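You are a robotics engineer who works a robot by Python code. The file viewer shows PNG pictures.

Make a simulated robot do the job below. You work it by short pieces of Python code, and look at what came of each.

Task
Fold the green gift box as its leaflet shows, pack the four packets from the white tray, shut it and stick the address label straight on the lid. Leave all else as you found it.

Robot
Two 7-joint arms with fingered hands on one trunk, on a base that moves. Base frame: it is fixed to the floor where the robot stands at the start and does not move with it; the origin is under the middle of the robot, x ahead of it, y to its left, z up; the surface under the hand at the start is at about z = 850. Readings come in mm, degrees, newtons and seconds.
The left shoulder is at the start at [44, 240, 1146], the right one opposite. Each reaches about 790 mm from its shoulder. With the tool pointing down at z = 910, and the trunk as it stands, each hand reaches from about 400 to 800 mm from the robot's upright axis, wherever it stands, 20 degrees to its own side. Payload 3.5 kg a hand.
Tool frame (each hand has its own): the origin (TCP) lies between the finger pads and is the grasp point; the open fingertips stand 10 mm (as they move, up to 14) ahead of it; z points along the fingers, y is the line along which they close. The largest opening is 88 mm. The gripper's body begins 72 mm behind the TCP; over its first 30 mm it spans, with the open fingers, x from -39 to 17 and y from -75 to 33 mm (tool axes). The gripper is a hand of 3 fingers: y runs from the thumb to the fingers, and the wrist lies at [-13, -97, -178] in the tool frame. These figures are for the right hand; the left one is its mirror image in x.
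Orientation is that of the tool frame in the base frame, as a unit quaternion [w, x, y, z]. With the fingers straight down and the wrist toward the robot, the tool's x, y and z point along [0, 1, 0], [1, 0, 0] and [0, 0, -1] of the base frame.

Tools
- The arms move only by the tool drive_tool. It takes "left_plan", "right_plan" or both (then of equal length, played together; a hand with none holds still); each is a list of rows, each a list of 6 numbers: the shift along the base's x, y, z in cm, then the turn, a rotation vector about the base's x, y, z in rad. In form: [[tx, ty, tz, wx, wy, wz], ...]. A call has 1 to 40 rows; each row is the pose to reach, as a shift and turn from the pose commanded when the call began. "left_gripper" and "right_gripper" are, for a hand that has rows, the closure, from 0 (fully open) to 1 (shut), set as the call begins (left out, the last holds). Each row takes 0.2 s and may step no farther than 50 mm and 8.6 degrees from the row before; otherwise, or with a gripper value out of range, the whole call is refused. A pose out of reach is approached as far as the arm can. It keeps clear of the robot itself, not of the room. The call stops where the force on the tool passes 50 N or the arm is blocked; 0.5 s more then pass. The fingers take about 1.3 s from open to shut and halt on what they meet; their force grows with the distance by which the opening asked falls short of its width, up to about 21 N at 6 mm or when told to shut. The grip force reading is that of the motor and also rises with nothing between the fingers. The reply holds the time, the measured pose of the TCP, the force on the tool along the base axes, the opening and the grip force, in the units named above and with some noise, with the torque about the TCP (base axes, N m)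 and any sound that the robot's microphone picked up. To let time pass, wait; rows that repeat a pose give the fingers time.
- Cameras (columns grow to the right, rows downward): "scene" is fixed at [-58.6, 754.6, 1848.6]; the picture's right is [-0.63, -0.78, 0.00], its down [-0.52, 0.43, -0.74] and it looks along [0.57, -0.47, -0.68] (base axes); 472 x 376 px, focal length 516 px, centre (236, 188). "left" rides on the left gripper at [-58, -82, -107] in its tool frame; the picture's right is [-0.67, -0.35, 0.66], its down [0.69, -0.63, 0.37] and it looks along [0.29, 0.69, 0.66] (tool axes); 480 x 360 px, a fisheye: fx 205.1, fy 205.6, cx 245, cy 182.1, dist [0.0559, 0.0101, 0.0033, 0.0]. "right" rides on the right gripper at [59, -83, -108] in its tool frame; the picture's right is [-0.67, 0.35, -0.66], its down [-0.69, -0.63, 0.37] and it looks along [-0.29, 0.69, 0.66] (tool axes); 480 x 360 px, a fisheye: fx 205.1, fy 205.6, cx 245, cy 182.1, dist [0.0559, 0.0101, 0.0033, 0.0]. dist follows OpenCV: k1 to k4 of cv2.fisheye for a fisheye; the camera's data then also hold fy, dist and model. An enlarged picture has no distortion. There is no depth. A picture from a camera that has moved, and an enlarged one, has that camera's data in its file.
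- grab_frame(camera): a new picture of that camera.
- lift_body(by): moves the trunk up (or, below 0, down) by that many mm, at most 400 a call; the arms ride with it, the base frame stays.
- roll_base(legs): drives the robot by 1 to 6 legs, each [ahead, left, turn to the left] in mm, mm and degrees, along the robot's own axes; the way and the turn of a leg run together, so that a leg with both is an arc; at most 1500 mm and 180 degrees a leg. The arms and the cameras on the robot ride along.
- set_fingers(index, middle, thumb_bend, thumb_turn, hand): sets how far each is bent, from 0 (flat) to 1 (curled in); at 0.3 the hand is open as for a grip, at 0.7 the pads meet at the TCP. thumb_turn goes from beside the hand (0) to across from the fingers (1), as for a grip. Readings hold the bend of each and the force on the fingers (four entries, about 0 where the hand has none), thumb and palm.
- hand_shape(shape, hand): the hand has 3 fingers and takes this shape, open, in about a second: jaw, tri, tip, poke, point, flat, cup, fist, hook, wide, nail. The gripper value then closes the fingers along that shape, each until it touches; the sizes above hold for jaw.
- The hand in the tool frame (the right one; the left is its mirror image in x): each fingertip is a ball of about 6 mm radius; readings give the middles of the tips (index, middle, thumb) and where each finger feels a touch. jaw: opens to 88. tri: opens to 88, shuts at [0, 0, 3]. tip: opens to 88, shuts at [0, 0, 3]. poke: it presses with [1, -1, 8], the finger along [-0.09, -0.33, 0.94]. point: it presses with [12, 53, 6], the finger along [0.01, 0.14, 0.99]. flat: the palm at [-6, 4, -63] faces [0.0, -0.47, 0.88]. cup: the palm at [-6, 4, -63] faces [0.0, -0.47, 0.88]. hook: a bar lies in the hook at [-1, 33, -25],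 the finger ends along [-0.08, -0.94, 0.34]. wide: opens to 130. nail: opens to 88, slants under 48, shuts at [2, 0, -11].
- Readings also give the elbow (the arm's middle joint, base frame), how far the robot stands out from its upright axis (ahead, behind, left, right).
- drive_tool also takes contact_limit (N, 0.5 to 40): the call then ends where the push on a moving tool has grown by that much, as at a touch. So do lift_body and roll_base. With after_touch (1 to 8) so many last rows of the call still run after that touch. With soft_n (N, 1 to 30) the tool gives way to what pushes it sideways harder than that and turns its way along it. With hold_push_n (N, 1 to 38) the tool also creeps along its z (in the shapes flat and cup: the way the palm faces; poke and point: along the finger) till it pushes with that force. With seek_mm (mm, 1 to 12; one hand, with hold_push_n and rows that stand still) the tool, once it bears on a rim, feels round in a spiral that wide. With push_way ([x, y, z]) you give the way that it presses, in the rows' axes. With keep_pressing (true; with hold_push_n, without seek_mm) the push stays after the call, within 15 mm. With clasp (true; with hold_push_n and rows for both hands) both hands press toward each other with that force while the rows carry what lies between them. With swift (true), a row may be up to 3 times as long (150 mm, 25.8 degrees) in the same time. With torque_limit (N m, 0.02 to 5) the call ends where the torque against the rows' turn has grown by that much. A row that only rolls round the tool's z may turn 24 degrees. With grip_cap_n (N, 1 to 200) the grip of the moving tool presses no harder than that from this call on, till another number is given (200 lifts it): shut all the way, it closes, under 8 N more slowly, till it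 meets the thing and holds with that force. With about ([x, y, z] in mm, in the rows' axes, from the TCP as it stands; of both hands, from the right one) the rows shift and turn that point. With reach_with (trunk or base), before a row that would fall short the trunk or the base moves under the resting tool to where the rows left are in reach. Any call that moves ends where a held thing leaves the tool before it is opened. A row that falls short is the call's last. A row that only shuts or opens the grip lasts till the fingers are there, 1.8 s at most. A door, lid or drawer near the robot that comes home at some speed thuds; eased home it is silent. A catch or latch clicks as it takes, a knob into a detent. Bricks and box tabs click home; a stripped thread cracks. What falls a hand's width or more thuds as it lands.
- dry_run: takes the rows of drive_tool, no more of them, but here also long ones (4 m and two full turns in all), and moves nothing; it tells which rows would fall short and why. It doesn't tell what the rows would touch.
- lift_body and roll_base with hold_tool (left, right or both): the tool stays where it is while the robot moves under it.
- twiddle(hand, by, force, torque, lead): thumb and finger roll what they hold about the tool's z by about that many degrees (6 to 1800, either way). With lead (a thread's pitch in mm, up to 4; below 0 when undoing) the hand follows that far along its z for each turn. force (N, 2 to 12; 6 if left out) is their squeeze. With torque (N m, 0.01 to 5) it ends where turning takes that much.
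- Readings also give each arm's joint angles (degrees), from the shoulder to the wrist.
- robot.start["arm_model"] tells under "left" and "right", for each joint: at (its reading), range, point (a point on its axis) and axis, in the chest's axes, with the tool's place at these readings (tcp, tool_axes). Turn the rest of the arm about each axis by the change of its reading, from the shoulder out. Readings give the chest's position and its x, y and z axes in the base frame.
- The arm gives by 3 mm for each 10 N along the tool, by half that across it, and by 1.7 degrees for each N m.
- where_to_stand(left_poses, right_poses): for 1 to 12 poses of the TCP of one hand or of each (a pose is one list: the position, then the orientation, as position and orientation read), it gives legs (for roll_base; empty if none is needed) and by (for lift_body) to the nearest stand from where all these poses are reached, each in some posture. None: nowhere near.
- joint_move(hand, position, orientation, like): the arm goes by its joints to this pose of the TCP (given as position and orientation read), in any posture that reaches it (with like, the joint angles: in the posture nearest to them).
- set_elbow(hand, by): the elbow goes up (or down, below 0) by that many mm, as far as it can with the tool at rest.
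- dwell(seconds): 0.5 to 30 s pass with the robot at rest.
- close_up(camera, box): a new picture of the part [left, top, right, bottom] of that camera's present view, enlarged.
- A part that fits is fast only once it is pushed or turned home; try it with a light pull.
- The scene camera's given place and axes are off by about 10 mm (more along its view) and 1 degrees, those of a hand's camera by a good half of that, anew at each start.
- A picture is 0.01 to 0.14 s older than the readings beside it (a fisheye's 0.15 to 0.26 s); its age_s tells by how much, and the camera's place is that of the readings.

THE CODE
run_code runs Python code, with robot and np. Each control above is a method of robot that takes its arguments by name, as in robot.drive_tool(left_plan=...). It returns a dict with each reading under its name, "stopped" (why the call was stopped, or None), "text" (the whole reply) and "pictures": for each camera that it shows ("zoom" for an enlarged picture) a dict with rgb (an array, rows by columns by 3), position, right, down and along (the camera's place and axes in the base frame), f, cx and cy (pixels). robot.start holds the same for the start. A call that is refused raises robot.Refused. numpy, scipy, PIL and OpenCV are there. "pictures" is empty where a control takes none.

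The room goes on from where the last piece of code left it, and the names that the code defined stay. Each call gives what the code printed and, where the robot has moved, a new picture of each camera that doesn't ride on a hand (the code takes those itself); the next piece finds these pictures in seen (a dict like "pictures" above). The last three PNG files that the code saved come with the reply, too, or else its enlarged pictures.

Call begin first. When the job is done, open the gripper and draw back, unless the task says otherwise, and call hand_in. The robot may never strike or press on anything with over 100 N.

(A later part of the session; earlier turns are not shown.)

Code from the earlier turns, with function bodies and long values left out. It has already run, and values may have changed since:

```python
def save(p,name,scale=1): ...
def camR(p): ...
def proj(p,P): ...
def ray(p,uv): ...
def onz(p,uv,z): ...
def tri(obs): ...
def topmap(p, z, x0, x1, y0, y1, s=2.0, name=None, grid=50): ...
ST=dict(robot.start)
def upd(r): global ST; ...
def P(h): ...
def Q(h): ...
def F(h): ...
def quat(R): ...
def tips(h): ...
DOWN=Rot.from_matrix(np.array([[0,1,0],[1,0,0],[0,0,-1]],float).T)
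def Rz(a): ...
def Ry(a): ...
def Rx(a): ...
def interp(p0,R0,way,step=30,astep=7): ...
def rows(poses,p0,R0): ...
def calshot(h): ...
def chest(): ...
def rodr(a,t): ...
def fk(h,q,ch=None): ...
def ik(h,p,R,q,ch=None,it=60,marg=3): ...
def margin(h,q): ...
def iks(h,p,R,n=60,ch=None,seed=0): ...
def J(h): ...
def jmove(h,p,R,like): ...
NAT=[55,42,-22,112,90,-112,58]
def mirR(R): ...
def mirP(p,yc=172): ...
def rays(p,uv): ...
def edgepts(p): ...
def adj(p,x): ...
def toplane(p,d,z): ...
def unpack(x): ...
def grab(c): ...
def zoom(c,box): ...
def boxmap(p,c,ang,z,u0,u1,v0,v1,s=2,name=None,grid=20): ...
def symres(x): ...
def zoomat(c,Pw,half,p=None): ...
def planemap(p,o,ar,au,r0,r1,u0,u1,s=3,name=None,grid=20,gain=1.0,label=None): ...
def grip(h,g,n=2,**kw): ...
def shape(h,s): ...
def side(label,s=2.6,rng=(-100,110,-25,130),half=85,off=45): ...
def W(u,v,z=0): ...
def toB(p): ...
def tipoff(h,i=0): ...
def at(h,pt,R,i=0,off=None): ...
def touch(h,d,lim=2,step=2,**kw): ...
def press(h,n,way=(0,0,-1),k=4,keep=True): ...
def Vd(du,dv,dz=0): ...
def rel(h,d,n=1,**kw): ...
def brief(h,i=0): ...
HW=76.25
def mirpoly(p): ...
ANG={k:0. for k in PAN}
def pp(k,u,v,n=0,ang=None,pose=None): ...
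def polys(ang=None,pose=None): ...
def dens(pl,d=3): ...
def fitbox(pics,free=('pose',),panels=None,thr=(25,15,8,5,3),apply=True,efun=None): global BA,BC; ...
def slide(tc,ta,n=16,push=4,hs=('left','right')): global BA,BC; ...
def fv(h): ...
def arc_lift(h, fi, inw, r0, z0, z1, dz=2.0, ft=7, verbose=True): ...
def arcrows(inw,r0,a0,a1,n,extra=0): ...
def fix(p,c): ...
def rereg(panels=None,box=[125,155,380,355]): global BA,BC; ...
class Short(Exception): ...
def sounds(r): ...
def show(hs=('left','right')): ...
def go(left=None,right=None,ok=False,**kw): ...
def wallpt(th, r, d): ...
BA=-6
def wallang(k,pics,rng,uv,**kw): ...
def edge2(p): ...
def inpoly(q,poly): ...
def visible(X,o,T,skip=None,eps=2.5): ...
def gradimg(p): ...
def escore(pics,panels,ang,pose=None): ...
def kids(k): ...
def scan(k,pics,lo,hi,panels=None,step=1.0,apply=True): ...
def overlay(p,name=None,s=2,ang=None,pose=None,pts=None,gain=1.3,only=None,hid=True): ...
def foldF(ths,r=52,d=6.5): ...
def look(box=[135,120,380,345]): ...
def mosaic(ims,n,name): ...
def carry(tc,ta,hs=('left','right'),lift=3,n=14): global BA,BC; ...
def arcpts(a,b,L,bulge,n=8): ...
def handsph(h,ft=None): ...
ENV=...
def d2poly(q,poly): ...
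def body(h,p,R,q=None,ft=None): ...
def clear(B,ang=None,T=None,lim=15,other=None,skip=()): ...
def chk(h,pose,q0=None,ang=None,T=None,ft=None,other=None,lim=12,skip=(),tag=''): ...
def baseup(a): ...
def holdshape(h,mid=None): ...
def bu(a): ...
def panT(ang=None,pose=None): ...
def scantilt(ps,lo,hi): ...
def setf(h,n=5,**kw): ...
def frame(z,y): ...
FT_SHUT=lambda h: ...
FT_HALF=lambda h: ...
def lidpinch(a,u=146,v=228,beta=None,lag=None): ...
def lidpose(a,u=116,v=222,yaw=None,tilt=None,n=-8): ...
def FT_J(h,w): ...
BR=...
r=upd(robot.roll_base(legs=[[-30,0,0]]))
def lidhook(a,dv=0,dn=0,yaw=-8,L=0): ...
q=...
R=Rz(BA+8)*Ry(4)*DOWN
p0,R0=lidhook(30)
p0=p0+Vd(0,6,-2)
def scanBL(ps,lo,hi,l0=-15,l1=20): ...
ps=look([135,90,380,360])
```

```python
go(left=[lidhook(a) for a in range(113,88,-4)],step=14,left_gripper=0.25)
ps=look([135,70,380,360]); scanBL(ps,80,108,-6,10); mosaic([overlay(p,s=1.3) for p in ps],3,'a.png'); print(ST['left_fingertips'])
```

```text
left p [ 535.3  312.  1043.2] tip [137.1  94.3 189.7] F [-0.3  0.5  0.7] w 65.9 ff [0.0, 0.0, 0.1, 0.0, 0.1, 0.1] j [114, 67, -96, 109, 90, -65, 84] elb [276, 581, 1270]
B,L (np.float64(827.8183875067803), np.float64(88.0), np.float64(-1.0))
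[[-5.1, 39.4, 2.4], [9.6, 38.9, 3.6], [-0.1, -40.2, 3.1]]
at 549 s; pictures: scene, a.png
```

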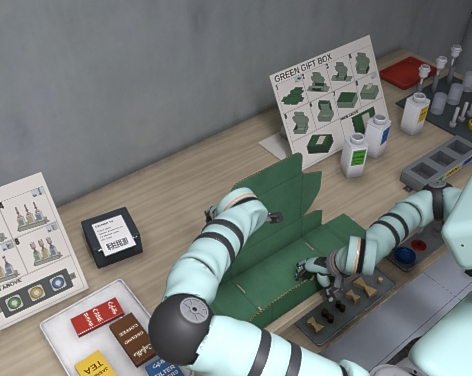

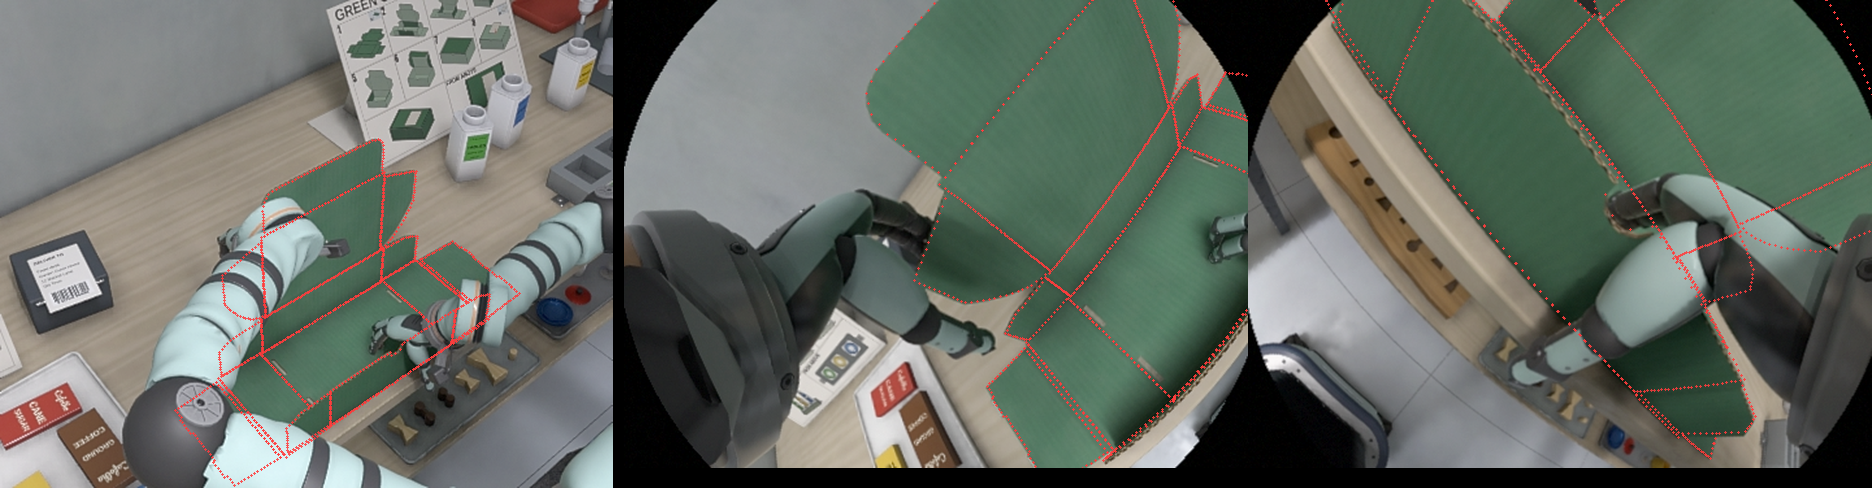

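```python
go(left=[(P('left')+Vd(0,-8,10),None),(P('left')+Vd(75,-8,10),None),(W(290,0,150),Rz(-70)*DOWN)])
shape('left','flat'); print(ST['left_fingertips'])
ps=look([135,70,380,360]); fitbox(ps[:1],panels=['Sl','Sr','Il','Ir'],thr=(8,5,3)); scanBL(ps,80,98,-6,8); scan('F',ps,85,105)
def earpose(h,wall,phi,r=54,z=28,d=7,yaw=None,tilt=-8):
    s=1 if h=='left' else -1; sv=1 if wall=='B' else -1; t=np.radians(phi)
    u=114.5+r*np.cos(t)+d*np.sin(t); v=HW-r*np.sin(t)+d*np.cos(t)
    if yaw is None: yaw=np.interp(phi,[0,60,120],[88,88,82]) if wall=='B' else np.interp(phi,[0,60,120],[60,80,95])
    return at(h,W(s*u,sv*v,z),Rz(BA-s*yaw)*Ry(tilt)*DOWN,off=[s*9,88,-15.5])
BR=body('right',P('right'),Q('right'),J('right')); q=NAT
for wall in'BF':
    for phi in(0,30,60,90,118): q,_=chk('left',earpose('left',wall,phi),q,ang={**ANG,'e'+wall+'l':phi},other=BR,tag=wall+str(phi))
mosaic([overlay(p,s=1.3) for p in ps],3,'a.png')
```

```text
left p [ 486.7  456.7 1004.5] tip [251.5  10.9 148.8] F [-0.1 -0.4 -0.2] w 65.9 ff [0.0, 0.1, 0.1, 0.0, 0.0, 0.1] j [90, 86, -82, 96, 149, -66, -34] elb [202, 664, 1215]
[[-9.1, 76.4, -16.1], [8.4, 84.1, -10.4], [-39.9, 43.0, -37.8]]
fit [473.03 167.35  -2.67] med 0.3 360 []
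B,L (np.float64(961.3634787016158), np.float64(88.0), np.float64(0.0))
F = 90.0 score 655.0 median 598.0
B0 left [56, 35, -11, 52, 121, -116, -44] e0 elb [283, 531, 999] middle/eBl:-3 middletip/eBl:-1 index/eBl:6 indextip/eBl:7
B30 left [49, 37, -10, 65, 123, -116, -39] e0 elb [257, 550, 978] index/eBl:-2 middletip/eBl:-2 indextip/eBl:0 middle/eBl:1
B60 left [44, 38, -10, 74, 123, -114, -34] e0 elb [239, 558, 963] indextip/eBl:-3 middletip/eBl:-2 index/eBl:1 middle/eBl:4
B90 left [40, 37, -11, 83, 119, -109, -29] e0 elb [224, 558, 949] middletip/eBl:-1 indextip/eBl:6 middle/eBl:6 index/eBl:10
B118 left [40, 35, -12, 87, 113, -105, -25] e0 elb [223, 548, 940] middletip/eBl:0 middle/eBl:6
F0 left [5, 44, 4, 125, 103, -91, -8] e0 elb [53, 619, 919] middletip/eFl:0 middle/eFl:2
F30 left [16, 46, -2, 113, 112, -96, -17] e0 elb [107, 619, 931] middletip/eFl:-1 middle/eFl:4
F60 left [27, 45, -8, 101, 119, -101, -24] e0 elb [160, 606, 942] middletip/eFl:-1 middle/eFl:5
F90 left [35, 42, -13, 93, 122, -105, -28] e0 elb [196, 586, 948] middletip/eFl:-1 middle/eFl:6 indextip/eFl:7 index/eFl:11
F118 left [40, 39, -17, 89, 124, -109, -30] e0 elb [220, 568, 952] indextip/eFl:-1 middletip/eFl:-1 index/eFl:3 middle/eFl:5
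at 554 s; pictures: scene, a.png
```

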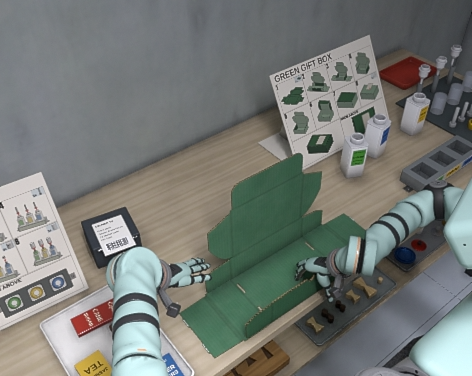

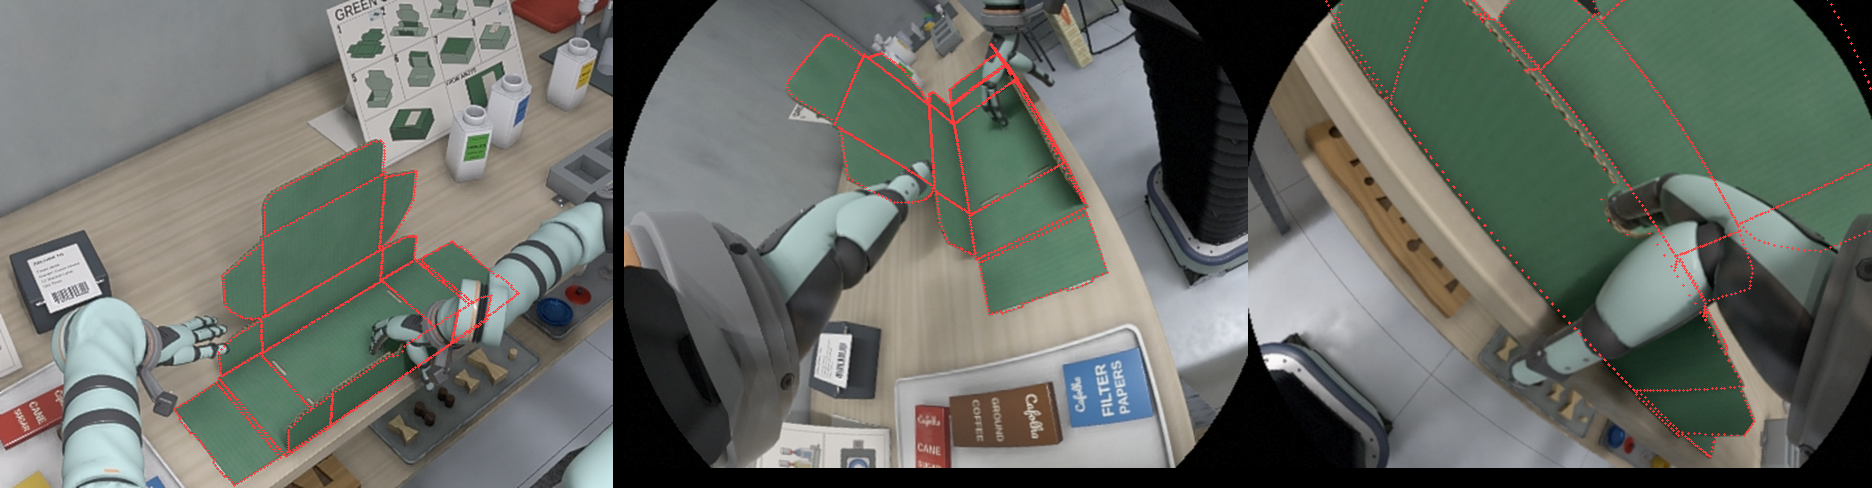

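```python
def earB(h,phi,**kw):
    return earpose(h,'B',phi,r=np.interp(phi,[0,40,80],[48,52,56]),d=np.interp(phi,[0,30,60,80],[26,18,10,7]),**kw)
p0,R0=earB('left',0); p0=p0+Vd(0,8)
go(left=[(p0+Vd(45,0,50),R0),(p0+Vd(45,0,0),R0)])
go(left=[(p0,R0)],step=12)
go(left=[earB('left',a) for a in range(0,61,10)],step=10); 
go(left=[earB('left',a) for a in range(70,121,10)],step=10)
upd(robot.dwell(seconds=20)); show('left')
ps=look([135,120,380,360]); scanBL(ps,80,100,-6,8); scan('eBl',ps,90,130); mosaic([overlay(p,s=1.3) for p in ps],3,'a.png')
```

```text
left p [582.6 455.3 853.4] tip [214.1  88.8  31.5] F [-0.7 -0.7  0.2] w 0.0 ff [0.0, 0.1, 0.1, 0.1, 0.0, 0.0] j [71, 43, -48, 30, 148, -105, -64] elb [314, 537, 1067]
left p [583.3 409.9 853.4] tip [168.7  91.6  31.4] F [-0.1  0.7  0.2] w 0.0 ff [0.0, 0.0, 0.0, 0.1, 0.0, 0.0] j [68, 42, -43, 40, 141, -100, -58] elb [313, 536, 1053]
left p [507.4 401.7 854.9] tip [158.4  14.3  34.8] F [ 1.3 -0.8  0.1] w 80.7 ff [0.8, 0.1, 0.0, 0.0, 0.0, 0.1] j [53, 56, -40, 76, 136, -87, -48] elb [247, 610, 1030]
left p [487.  340.9 852. ] tip [96.   7.7 31.2] F [1.2 0.4 0.9] w 0.0 ff [0.1, 0.7, 0.0, 0.1, 0.1, 0.0] j [50, 55, -42, 90, 124, -74, -36] elb [240, 611, 1020]
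left p [487.2 340.9 851.8] tip [95.9  7.9 30.8] F [ 1.1  0.5 -0.9] w 0.0 ff [0.0, 0.6, 0.1, 0.1, 0.1, 0.0] j [50, 55, -42, 90, 124, -74, -36] elb [240, 612, 1024]
B,L (np.float64(964.2758031586333), np.float64(83.0), np.float64(-2.0))
eBl = 122.0 score 158.0 median 119.0
at 585 s; pictures: scene, a.png
```

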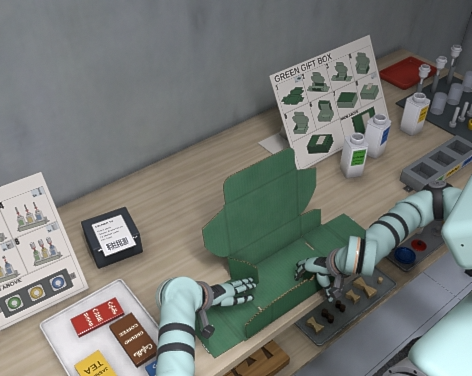

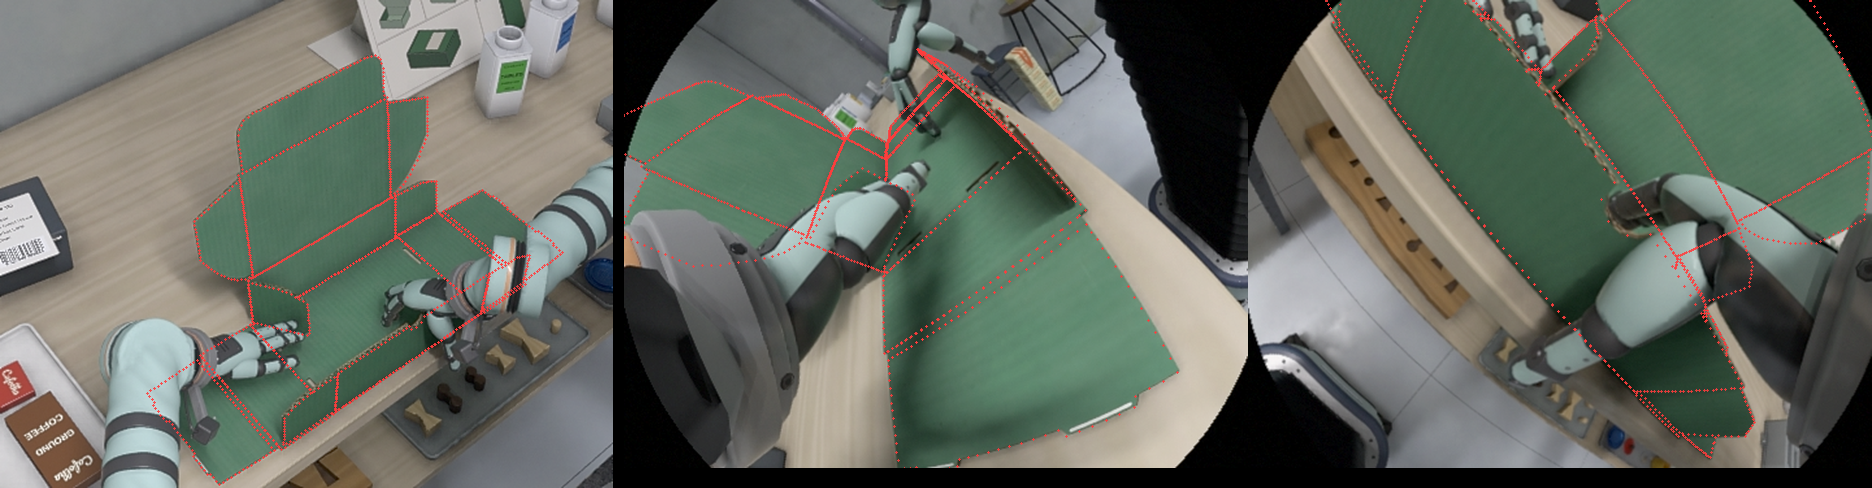

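```python
go(left=[earB('left',a) for a in range(110,69,-10)],step=10,quiet=True)
go(left=[(P('left')+Vd(60,-10,25),None)])
ps=look([135,120,380,360]); scanBL(ps,78,96,-6,8); scan('eBl',ps,70,120); mosaic([overlay(p,s=1.3) for p in ps],3,'a.png')
```

```text
left p [488.7 452.8 879.9] tip [207.7  -2.8  58.4] F [-0.6  0.1  0.3] w 0.0 ff [0.0, 0.1, 0.0, 0.0, 0.1, 0.1] j [49, 64, -36, 80, 142, -91, -48] elb [217, 642, 1052]
B,L (np.float64(963.2146993384947), np.float64(83.0), np.float64(-2.0))
eBl = 96.0 score 148.0 median 104.0
at 589 s; pictures: scene, a.png
```

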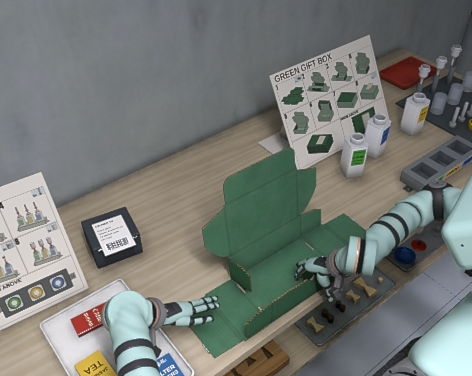

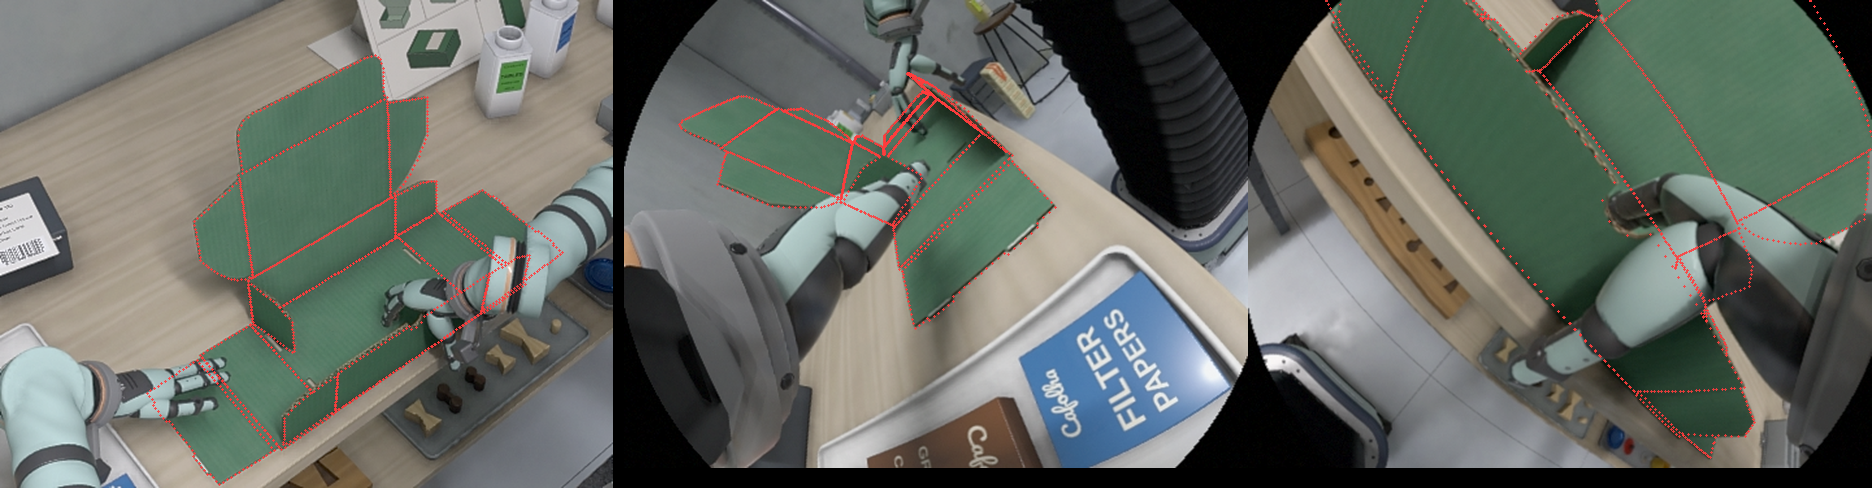

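```python
def fineBL(ps,rb=4,rl=3):
    b0,l0=ANG['B'],ANG['L']
    best=max(((escore(ps,kids('B'),{**ANG,'B':b,'L':l}),b,l) for b in b0+np.arange(-rb,rb+.1,.5) for l in l0+np.arange(-rl,rl+.1,1)))
    ANG['B'],ANG['L']=map(float,best[1:]); print('B,L',np.array(best))
fineBL(ps)
for k in range(2):
    upd(robot.dwell(seconds=30)); ps=look([135,120,380,360]); fineBL(ps); scan('eBl',ps,80,110); scan('F',ps,80,100,step=.5)
```

```text
B,L [1021.11   83.     -2.  ]
B,L [1027.22   83.     -2.  ]
eBl = 99.0 score 149.0 median 110.0
F = 94.0 score 610.0 median 490.0
B,L [1029.1   82.5   -1. ]
eBl = 96.0 score 150.0 median 107.0
F = 94.0 score 666.0 median 545.0
at 650 s; pictures: scene, 595_zoom.png, 600_zoom.png
```

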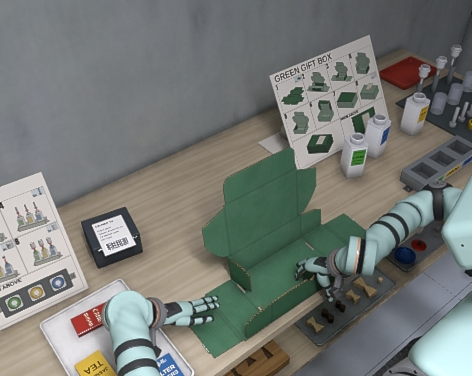

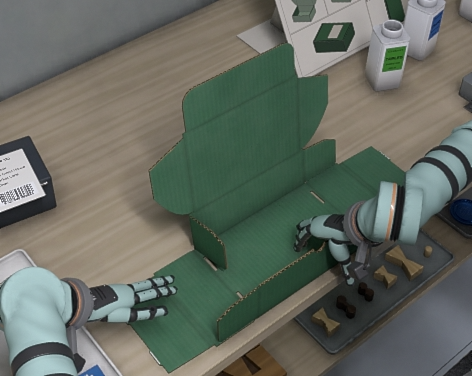

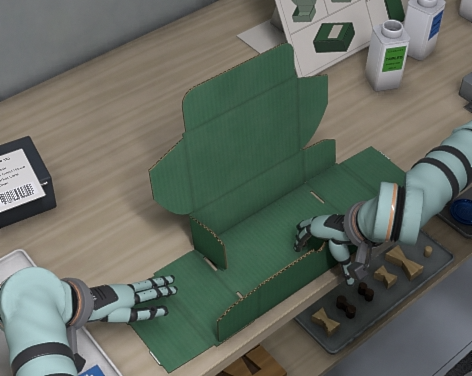

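```python
def lidside(h,a,u=148,r=150,n=-7):
    s=1 if h=='left' else -1
    return at(h,pp('L',s*u,HW+r,n,{**ANG,'B':a,'L':0}),Rz(BA-s*90)*Ry(-15)*DOWN,off=[-s*9,79,-18])
q,_=chk('left',lidside('left',78),tag='start'); q,_=chk('left',lidside('left',78,u=200),q); q,_=chk('left',lidside('left',97),q,ang={**ANG,'B':97})
go(left=[(P('left')+Vd(20,20,70),None),lidside('left',78,u=205),lidside('left',78)],step=20)
for a in(86,90,94,98):
    go(left=[lidside('left',a)],step=5,quiet=True); upd(robot.dwell(seconds=0.5)); print(a,fv('left'),ST['left_finger forces'][:2])
upd(robot.dwell(seconds=28)); ps=look([135,70,380,360]); ANG['B']=92; ANG['L']=3; fineBL(ps,5,5); print(ST['left_finger forces'][:2])
mosaic([overlay(p,s=1.3) for p in ps],3,'a.png')
go(left=[lidside('left',77)],step=6,quiet=True); ps=look([135,70,380,360]); ANG['B']=86; ANG['L']=0; fineBL(ps,5,4)
mosaic([overlay(p,s=1.3) for p in ps],3,'b.png')
```

```text
start left [81, 39, -42, 26, 153, -114, -52] e0 elb [339, 497, 1109] index/wl:7 indextip/wl:10 thumbtip/wl:10
 left [82, 43, -48, 23, 161, -118, -55] e12 elb [334, 514, 1117] 
 left [71, 54, -47, 60, 155, -98, -47] e0 elb [295, 579, 1094] index/wl:-1 indextip/wl:-1
   > left hand out of reach, approached as far as the arm can: row 10 (row 10: the arm is stretched; short by 10.0 mm and 1.0 degrees)
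left p [601.1 442.9 959.1] tip [207.4 106.1 146. ] F [-0.5 -0.3 -0.8] w 0.0 ff [0.0, 0.0, 0.0, 0.0, 0.0, 0.1] j [85, 37, -26, 9, 142, -128, -55] elb [343, 488, 1133]
Traceback (most recent call last):
  File "code80", line 6, in <module>
    go(left=[(P('left')+Vd(20,20,70),None),lidside('left',78,u=205),lidside('left',78)],step=20)
    ~~^^^^^^^^^^^^^^^^^^^^^^^^^^^^^^^^^^^^^^^^^^^^^^^^^^^^^^^^^^^^^^^^^^^^^^^^^^^^^^^^^^^^^^^^^^
  File "code44", line 16, in go
    if 'out of reach' in r['text'] or (r['stopped'] and 'contact_limit' not in kw): raise Short(r['stopped'] or 'out of reach')
                                                                                    ^^^^^^^^^^^^^^^^^^^^^^^^^^^^^^^^^^^^^^^^^^^
Short: out of reach
at 652 s; pictures: scene
```

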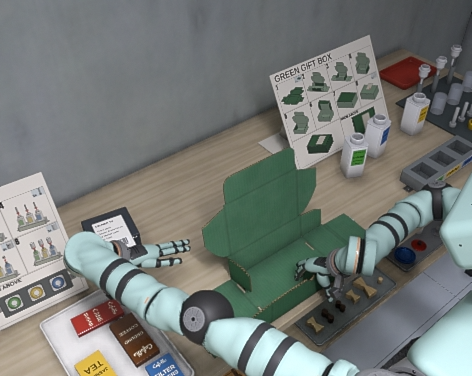

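```python
go(left=[lidside('left',79)],step=15)
for a in(86,90,94,98):
    go(left=[lidside('left',a)],step=5,quiet=True); upd(robot.dwell(seconds=0.5)); print(a,fv('left'),ST['left_finger forces'][:2])
upd(robot.dwell(seconds=28)); ps=look([135,70,380,360]); ANG['B']=92; ANG['L']=3; fineBL(ps,5,5); print(ST['left_finger forces'][:2])
mosaic([overlay(p,s=1.3) for p in ps],3,'a.png')
go(left=[lidside('left',79)],step=6,quiet=True); ps=look([135,70,380,360]); ANG['B']=86; ANG['L']=0; fineBL(ps,5,4)
mosaic([overlay(p,s=1.3) for p in ps],3,'b.png')
```

```text
left p [604.  379.1 961. ] tip [144.2 111.8 148.5] F [ 0.1 -0.1  0.4] w 0.0 ff [0.1, 0.0, 0.1, 0.0, 0.1, 0.0] j [76, 37, -24, 36, 139, -118, -44] elb [332, 508, 1083]
86 [0.22 0.49 0.4 ] [0.2, 0.1]
90 [ 0.43  0.58 -1.  ] [0.1, 0.1]
94 [-0.13  1.51 -0.2 ] [0.5, 0.1]
98 [ 0.59  1.97 -0.4 ] [1.5, 0.0]
B,L [1063.03   93.5     5.  ]
[1.1, 0.0]
B,L [1185.72   88.      0.  ]
at 692 s; pictures: scene, a.png, b.png
```

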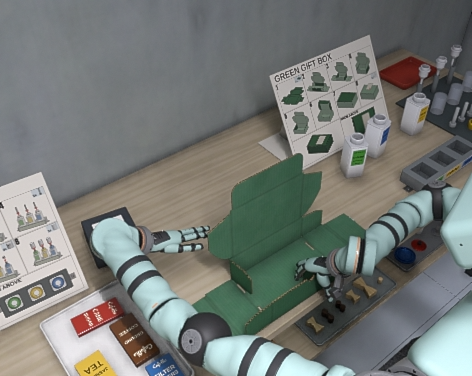

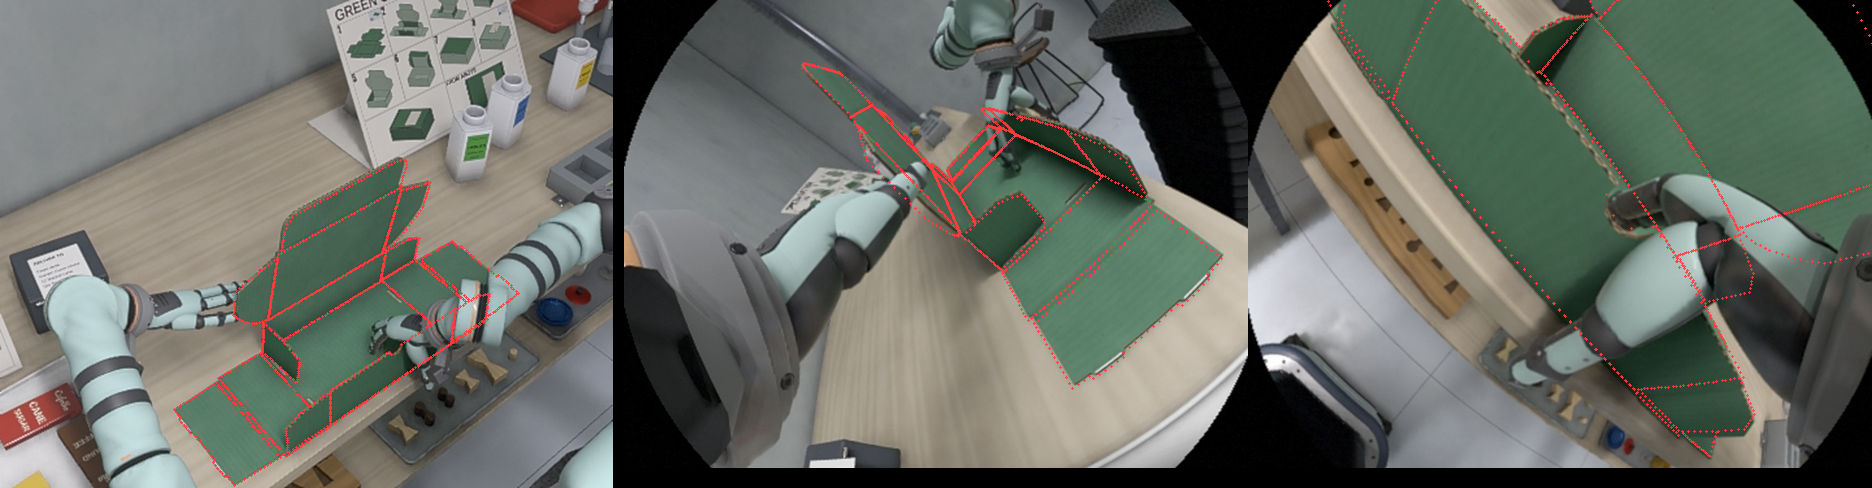

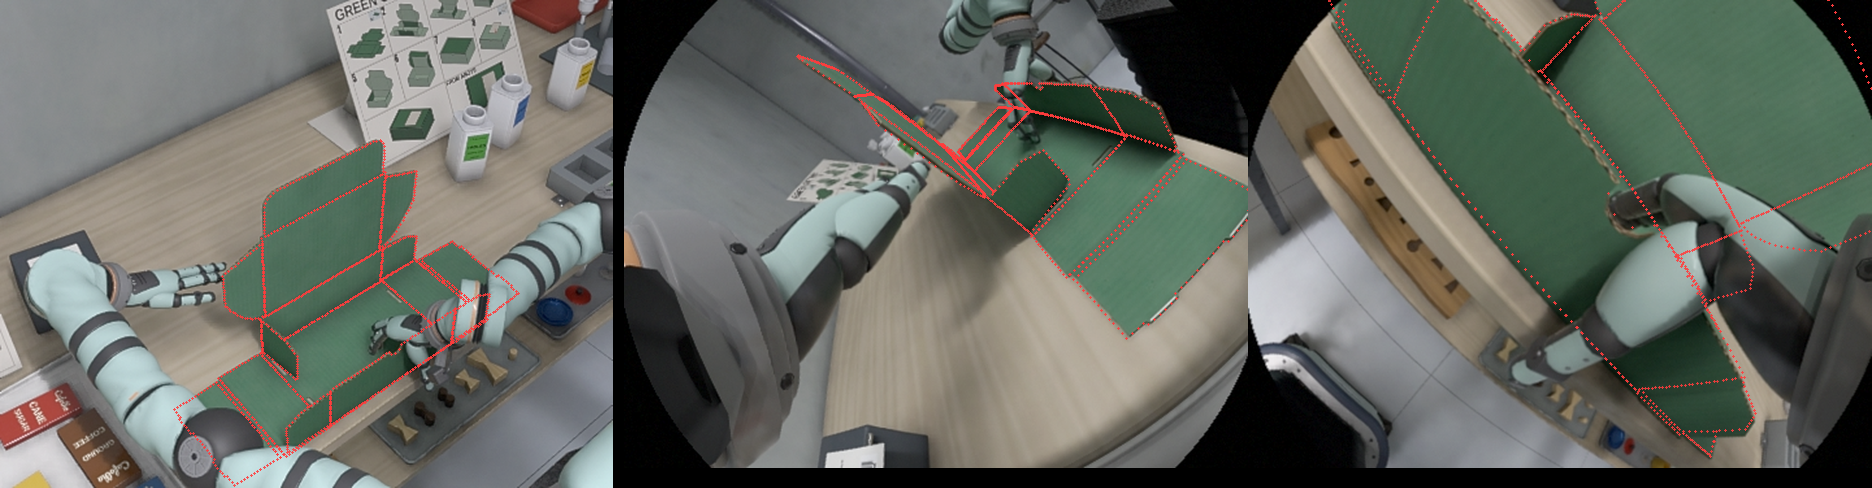

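```python
go(left=[(P('left')+Vd(55,-8,0),None),(P('left')+Vd(70,-90,0),None)],quiet=True)
def earF(h,phi,**kw): return earpose(h,'F',phi,r=54,z=24,**kw)
p0,R0=earF('left',0); p0=p0+Vd(0,-12)
go(left=[(p0+Vd(10,0,90),R0),(p0,R0)],step=20)
go(left=[earF('left',a) for a in range(0,61,10)],step=10)
go(left=[earF('left',a) for a in range(70,119,8)],step=10)
upd(robot.dwell(seconds=20)); show('left')
ps=look([135,120,380,360]); scan('eFl',ps,100,130)
go(left=[earF('left',a) for a in range(110,69,-10)],step=10,quiet=True)
go(left=[(P('left')+Vd(60,20,35),None)])
ps=look([135,120,380,360]); scan('F',ps,80,100,panels=['F','eFr'],step=.5); scan('eFl',ps,70,120); scan('eBl',ps,70,120); mosaic([overlay(p,s=1.3) for p in ps],3,'a.png')
```

```text
left p [338.2 410.2 851. ] tip [ 165.  -115.9   30.2] F [-0.7 -0.5 -0.3] w 80.5 ff [0.0, 0.1, 0.1, 0.0, 0.0, 0.0] j [2, 56, -2, 128, 102, -75, -11] elb [48, 662, 963]
left p [427.2 399.9 848.9] tip [152.6 -52.3  27.4] F [ 0.9 -0.7  0.8] w 80.5 ff [0.1, 1.1, 0.1, 0.0, 0.1, 0.0] j [29, 53, -16, 102, 120, -89, -29] elb [161, 631, 968]
left p [455.6 347.4 850.9] tip [102.8 -41.5  29.2] F [ 0.8  0.1 -0.5] w 80.5 ff [0.0, 0.8, 0.1, 0.0, 0.0, 0.0] j [42, 45, -24, 91, 126, -100, -34] elb [225, 588, 970]
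left p [455.5 347.4 850.9] tip [105.7 -41.4  24.6] F [-0.2 -0.1 -0.7] w 0.0 ff [0.1, 0.5, 0.0, 0.0, 0.1, 0.0] j [42, 45, -24, 91, 126, -100, -34] elb [225, 588, 970]
eFl = 124.0 score 127.0 median 109.0
left p [458.  452.4 883.6] tip [208.2 -27.9  58.5] F [ 1.2 -0.3  0.1] w 0.0 ff [0.1, 0.1, 0.0, 0.0, 0.1, 0.0] j [35, 58, -15, 91, 133, -99, -34] elb [184, 644, 1001]
F = 88.0 score 606.0 median 476.0
eFl = 91.0 score 125.0 median 90.0
eBl = 95.0 score 138.0 median 98.0
at 727 s; pictures: scene, a.png
```

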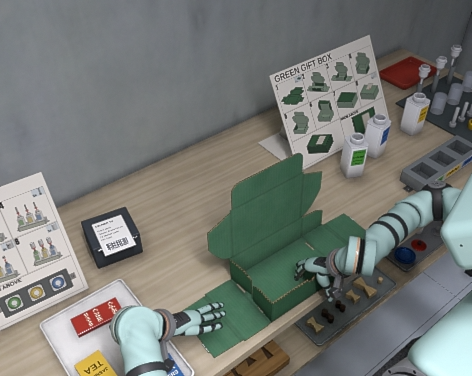

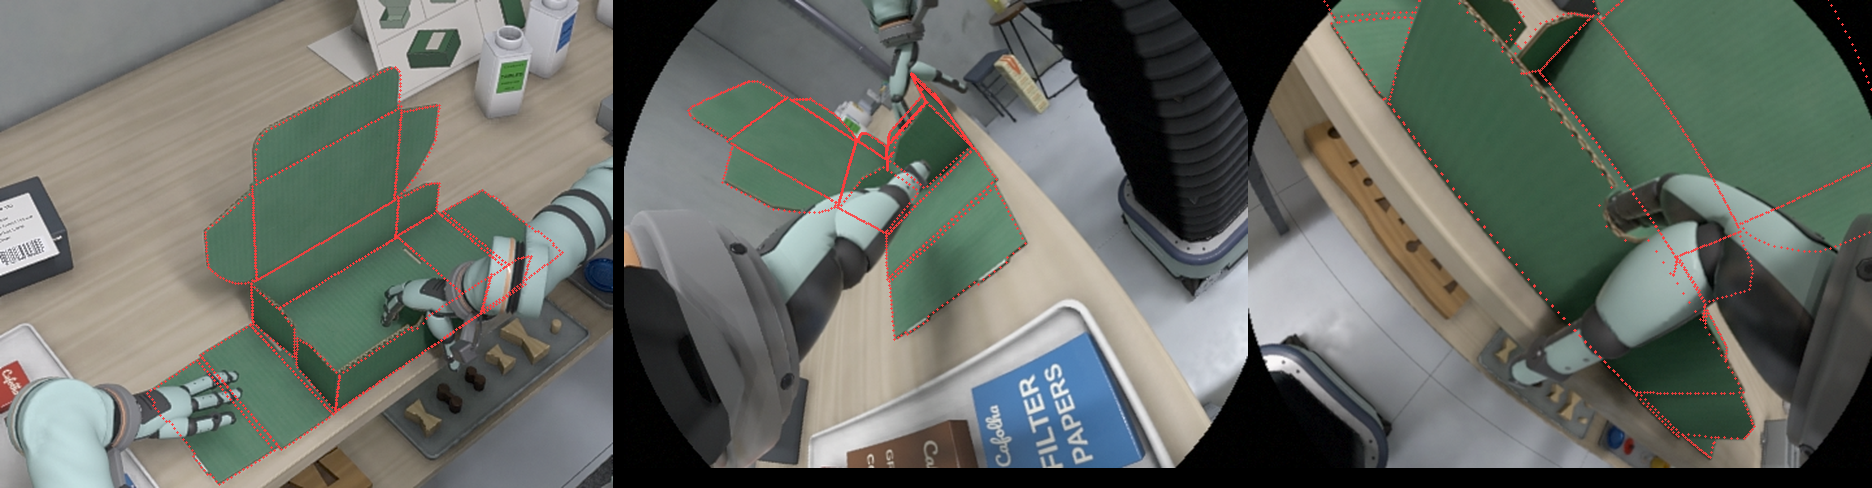

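```python
go(right=[(P('right')+[0,0,85],None),(W(-230,-60,150),Rz(50)*DOWN)],left=[(P('left')+[0,0,80],None)])
shape('left','jaw'); shape('right','flat')
def holdbase(h,u=20,v=-22,n=18):
    s=1 if h=='left' else -1; R=Rz(BA-8*s)*Ry(4)*DOWN; o=[2*s,48,3]
    go(**{h:[at(h,W(s*u,v,105),R,off=o)],h+'_gripper':0.04},quiet=True)
    go(**{h:[at(h,W(s*u,v,18),R,off=o)]},step=15,quiet=True)
    touch(h,(0,0,-18),2,quiet=True); press(h,n,k=6)
holdbase('left')
ps=look([135,120,380,360]); fitbox(ps[:1],panels=['Sl','Sr','Il','Ir'],thr=(8,5,3))
BL=body('left',P('left'),Q('left'),J('left')); q=J('right')
p0,R0=earB('right',0); q,_=chk('right',(p0+Vd(-35,8),R0),q,lim=30,skip=('eBr','table','Sr','Rr','Ir'))
for phi in(0,30,60,90,118): q,_=chk('right',earB('right',phi),q,ang={**ANG,'eBr':phi},other=BL,tag=phi,lim=30,skip=('eBr','table','Sr','Rr','Ir','base'))
for phi in(0,60,118): q,_=chk('right',earF('right',phi),q,ang={**ANG,'eFr':phi,'eBr':95},other=BL,tag=phi,lim=20,skip=('eFr','table','Sr','Rr','Ir','base'))
```

```text
left p [456.4 452.9 964. ] tip [210.  -29.8 137.8] F [-0.  -0.3 -0.2] w 0.0 ff [0.0, 0.0, 0.1, 0.0, 0.0, 0.1] j [42, 65, -14, 94, 142, -103, -25] elb [196, 657, 1046]
right p [400.4 -61.  995.3] tip [-190.4  -36.4  137.8] F [0.  0.8 0.5] w 79.0 ff [0.0, 0.0, 0.0, 0.0, 0.1, 0.1] j [41, 76, -16, 127, 114, -86, 29] elb [167, -339, 1095]
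left p [405.5 195.7 863.5] tip [ 13.8 -22.    5.4] F [ 2.6 -1.8 17. ] w 83.4 ff [0.0, 18.3, 0.0, 0.1, 0.0, 0.0] j [68, 37, -68, 122, 70, -112, 118] elb [312, 509, 1025]
fit [473.03 167.61  -2.74] med 0.18 361 []
 right [56, 44, -22, 52, 130, -106, -48] e0 elb [273, -230, 1015] wrist/bottle1:-9 flange/bottle1:-5
0 right [54, 43, -23, 60, 127, -102, -44] e0 elb [268, -229, 1004] wrist/bottle1:-3 flange/bottle1:19
30 right [47, 48, -22, 73, 128, -99, -40] e0 elb [236, -257, 991] 
60 right [41, 50, -21, 84, 125, -95, -35] e0 elb [213, -270, 982] 
90 right [38, 49, -22, 93, 119, -89, -29] e0 elb [203, -272, 972] 
118 right [39, 47, -24, 96, 113, -86, -23] e0 elb [207, -262, 966] 
0 right [1, 63, -7, 133, 92, -65, -3] e0 elb [41, -338, 987] 
60 right [26, 61, -21, 109, 117, -76, -27] e0 elb [141, -320, 992] 
118 right [41, 53, -30, 97, 124, -87, -34] e0 elb [207, -278, 986]
at 741 s; pictures: scene, 650_zoom.png
```

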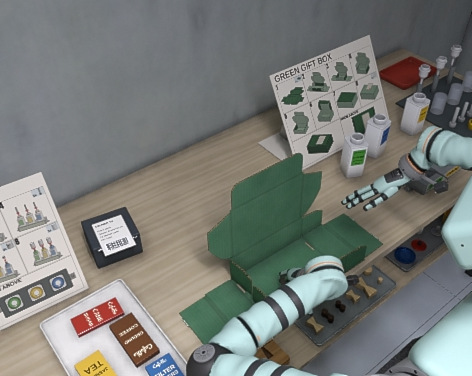

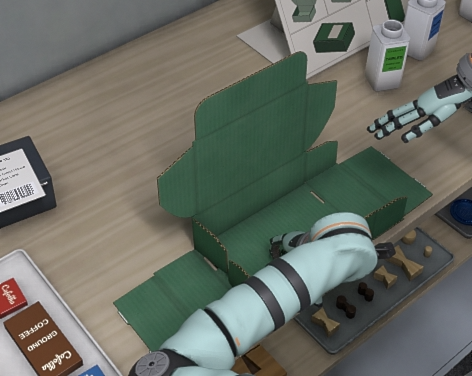

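```python
def earBR(phi):
    return earpose('right','B',phi,r=np.interp(phi,[0,40,80],[46,52,56]),d=np.interp(phi,[0,30,60,80],[34,22,10,7]),yaw=np.interp(phi,[0,40,120],[68,80,82]),tilt=np.interp(phi,[0,50],[4,-8]))
q=J('right'); p0,R0=earBR(0); sk=('table','Sr','Rr','Ir','base')
pre=[(p0+Vd(-45,-40,30),R0),(p0+Vd(-40,-5,0),R0),(p0+Vd(-20,5,0),R0),(p0+Vd(0,5,0),R0)]
for w in pre: q,_=chk('right',w,q,lim=40,skip=sk+('B','L','eFr'))
for phi in(0,10,20,30,45,60): q,_=chk('right',earBR(phi),q,ang={**ANG,'eBr':phi},other=BL,tag=phi,lim=40,skip=sk+('B','L','eFr'))
pr=grab('right'); 
def boxpts(a,b): 
    c=np.array([[x,y,z] for x in(a[0],b[0]) for y in(a[1],b[1]) for z in(a[2],b[2])],float); return c
s_=zoom('scene',[320,100,420,200]); overlay(s_,'a.png',2,pts=boxpts(*ENV['bottle1']))
```

```text
right [43, 61, -22, 94, 116, -93, -10] e0 elb [203, -305, 1027] middletip/eBr:13 middle/eBr:21 indextip/eBr:28 index/eBr:33
 right [47, 54, -24, 83, 112, -92, -16] e0 elb [228, -278, 1012] indextip/eBr:8 index/eBr:9 middle/eBr:24 middletip/eBr:25 thumbtip/eBr:36
 right [50, 51, -26, 81, 110, -92, -15] e0 elb [241, -265, 1011] index/eBr:7 indextip/eBr:11 thumbtip/eBr:15 thumb/eBr:24 middle/eBr:25 middletip/eBr:32
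 right [51, 50, -27, 82, 108, -91, -12] e0 elb [247, -258, 1008] index/eBr:5 thumbtip/eBr:10 indextip/eBr:11 thumb/eBr:15 middle/eBr:21 palm/eBr:27 middletip/eBr:32 index/wr:37
0 right [50, 50, -27, 84, 108, -91, -12] e0 elb [243, -261, 1008] index/eBr:0 indextip/eBr:6 thumbtip/eBr:15 middle/eBr:17 thumb/eBr:20 middletip/eBr:27 palm/eBr:28 index/wr:36
10 right [47, 51, -25, 85, 111, -91, -17] e0 elb [232, -268, 1002] index/eBr:0 indextip/eBr:2 thumbtip/eBr:15 middle/eBr:18 thumb/eBr:22 middletip/eBr:23 palm/eBr:33
20 right [44, 52, -23, 85, 114, -91, -22] e0 elb [222, -273, 996] index/eBr:-1 indextip/eBr:-1 middle/eBr:18 middletip/eBr:18 thumbtip/eBr:19 thumb/eBr:27 palm/eBr:40
30 right [42, 52, -21, 86, 117, -91, -26] e0 elb [214, -276, 991] index/eBr:-2 indextip/eBr:-2 middletip/eBr:14 middle/eBr:15 thumbtip/eBr:26 thumb/eBr:34
45 right [39, 51, -19, 88, 120, -91, -30] e0 elb [202, -278, 980] indextip/eBr:-3 index/eBr:-1 middletip/eBr:8 middle/eBr:11 thumbtip/eBr:34
60 right [36, 51, -19, 92, 119, -89, -29] e0 elb [192, -280, 974] indextip/eBr:-3 index/eBr:1 middletip/eBr:2 middle/eBr:7 thumbtip/eBr:39
at 741 s; pictures: a.png
```

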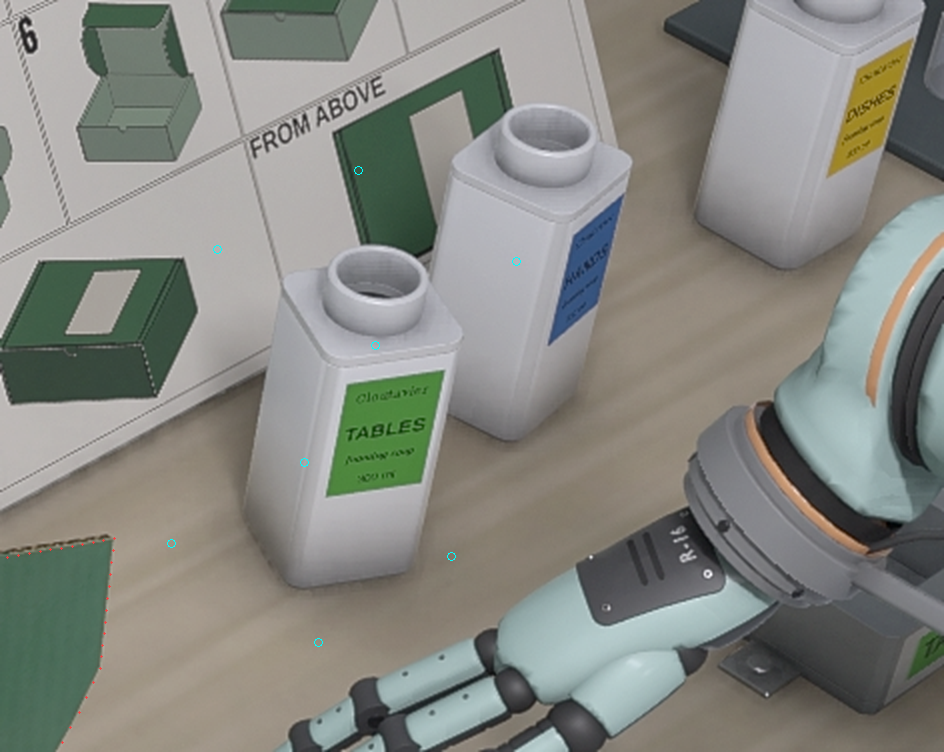

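```python
go(right=[(p0+Vd(-45,-50,90),R0)]+pre[:2],step=20)
go(right=pre[2:],step=10)
go(right=[earBR(a) for a in range(0,61,10)],step=10)
go(right=[earBR(a) for a in range(70,119,8)],step=10)
upd(robot.dwell(seconds=20)); show('right')
ps=look([135,120,380,360]); scan('eBr',ps,100,135)
go(right=[earBR(a) for a in range(110,69,-10)],step=10,quiet=True)
go(right=[(P('right')+Vd(-60,-10,25),None)])
ps=look([135,120,380,360]); fineBL(ps,6,3); scan('eBr',ps,70,120); mosaic([overlay(p,s=1.3) for p in ps],3,'a.png')
```

```text
right p [ 524.6 -114.3  872. ] tip [-199.    86.8   34.2] F [ 0.1  0.3 -0.6] w 80.6 ff [0.0, 0.0, 0.1, 0.1, 0.1, 0.1] j [46, 54, -23, 84, 112, -93, -16] elb [227, -277, 1013]
right p [535.4 -74.6 872.8] tip [-158.6   95.1   34.8] F [-0.5  0.5 -1. ] w 80.6 ff [0.3, 0.0, 0.0, 0.0, 0.0, 0.0] j [50, 50, -26, 83, 109, -92, -12] elb [244, -260, 1011]
right p [472.7 -65.3 854.7] tip [-153.9   11.9   32.4] F [-1.3 -0.3  0.7] w 0.0 ff [0.7, 0.0, 0.0, 0.0, 0.0, 0.0] j [36, 51, -18, 93, 119, -88, -29] elb [191, -280, 972]
right p [467.3  -9.4 853.5] tip [-99.3   4.   32.1] F [-1.   0.2 -0.9] w 0.0 ff [0.1, 0.8, 0.0, 0.0, 0.0, 0.0] j [38, 47, -22, 97, 113, -87, -22] elb [205, -260, 962]
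right p [467.2  -9.5 853.4] tip [-99.4   3.9  32. ] F [-0.2 -0.3  0.6] w 0.0 ff [0.0, 0.4, 0.0, 0.0, 0.0, 0.0] j [38, 47, -22, 97, 113, -87, -22] elb [205, -260, 962]
eBr = 122.0 score 152.0 median 121.0
right p [ 455.3 -116.8  877.4] tip [-206.9   -1.5   55.3] F [ 0.2 -0.   0.2] w 0.0 ff [0.0, 0.1, 0.0, 0.0, 0.0, 0.0] j [32, 59, -14, 94, 128, -92, -30] elb [168, -308, 997]
B,L [1041.13   82.     -1.  ]
eBr = 97.0 score 177.0 median 108.0
at 775 s; pictures: scene, a.png
```

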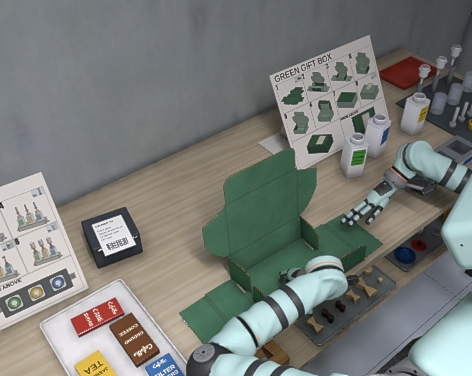

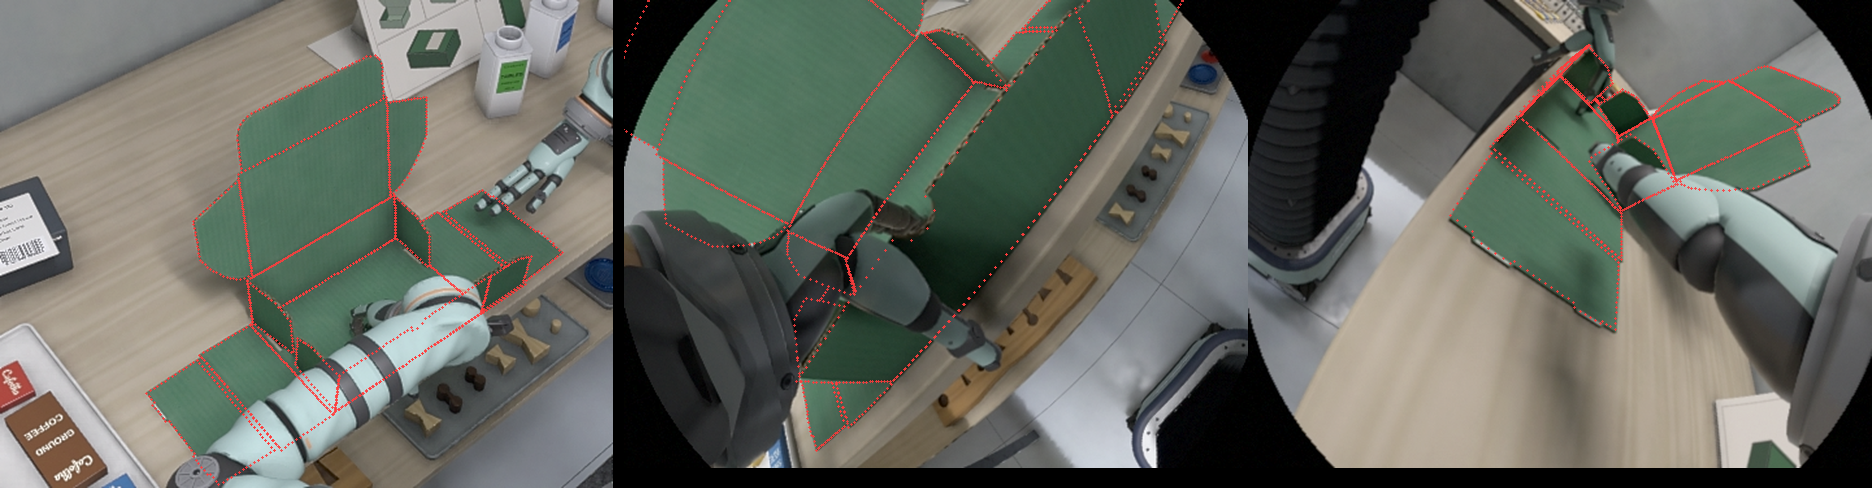

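```python
p0,R0=earF('right',0); p0=p0+Vd(0,-12)
go(right=[(P('right')+Vd(-10,-10,55),None),(p0+Vd(-20,0,85),R0),(p0,R0)],step=20)
go(right=[earF('right',a) for a in range(0,61,10)],step=10)
go(right=[earF('right',a) for a in range(70,119,8)],step=10)
upd(robot.dwell(seconds=20)); show('right')
go(right=[earF('right',a) for a in range(110,69,-10)],step=10,quiet=True)
go(right=[(P('right')+Vd(-60,20,45),None)])
ps=look([135,120,380,360]); scan('F',ps,80,100,panels=['F'],step=.5); scan('eFr',ps,70,120); scan('eBr',ps,70,120); mosaic([overlay(p,s=1.3) for p in ps],3,'a.png')
```

```text
right p [315.1 -63.4 848.8] tip [-166.5 -116.8   27.4] F [-0.2 -0.7 -0.1] w 0.0 ff [0.0, 0.1, 0.0, 0.0, 0.0, 0.0] j [-3, 59, -3, 135, 92, -68, -3] elb [24, -328, 974]
right p [405.6 -57.5 850.6] tip [-150.3  -53.3   29.1] F [-1.3 -0.7 -0.2] w 0.0 ff [0.0, 0.7, 0.1, 0.1, 0.0, 0.0] j [24, 57, -16, 110, 116, -82, -24] elb [138, -308, 972]
right p [437.7 -11.7 849.3] tip [-104.4  -42.3   27.6] F [-1.9 -1.4  0.7] w 0.0 ff [1.4, 0.0, 0.1, 0.0, 0.1, 0.0] j [39, 50, -25, 98, 123, -92, -31] elb [207, -268, 972]
right p [437.6 -11.7 849.3] tip [-105.3  -41.1   26.8] F [-0.4  0.8 -0.7] w 80.5 ff [0.8, 0.1, 0.0, 0.0, 0.0, 0.0] j [39, 50, -25, 98, 123, -92, -30] elb [207, -268, 972]
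right p [ 431.8 -111.9  894.9] tip [-204.4  -26.8   72.6] F [ 0.5 -0.2 -0.1] w 80.5 ff [0.0, 0.0, 0.1, 0.0, 0.0, 0.0] j [30, 63, -13, 100, 131, -91, -30] elb [152, -322, 1012]
F = 88.5 score 352.0 median 266.0
eFr = 103.0 score 135.0 median 107.0
eBr = 98.0 score 165.0 median 88.0
at 807 s; pictures: scene, a.png
```

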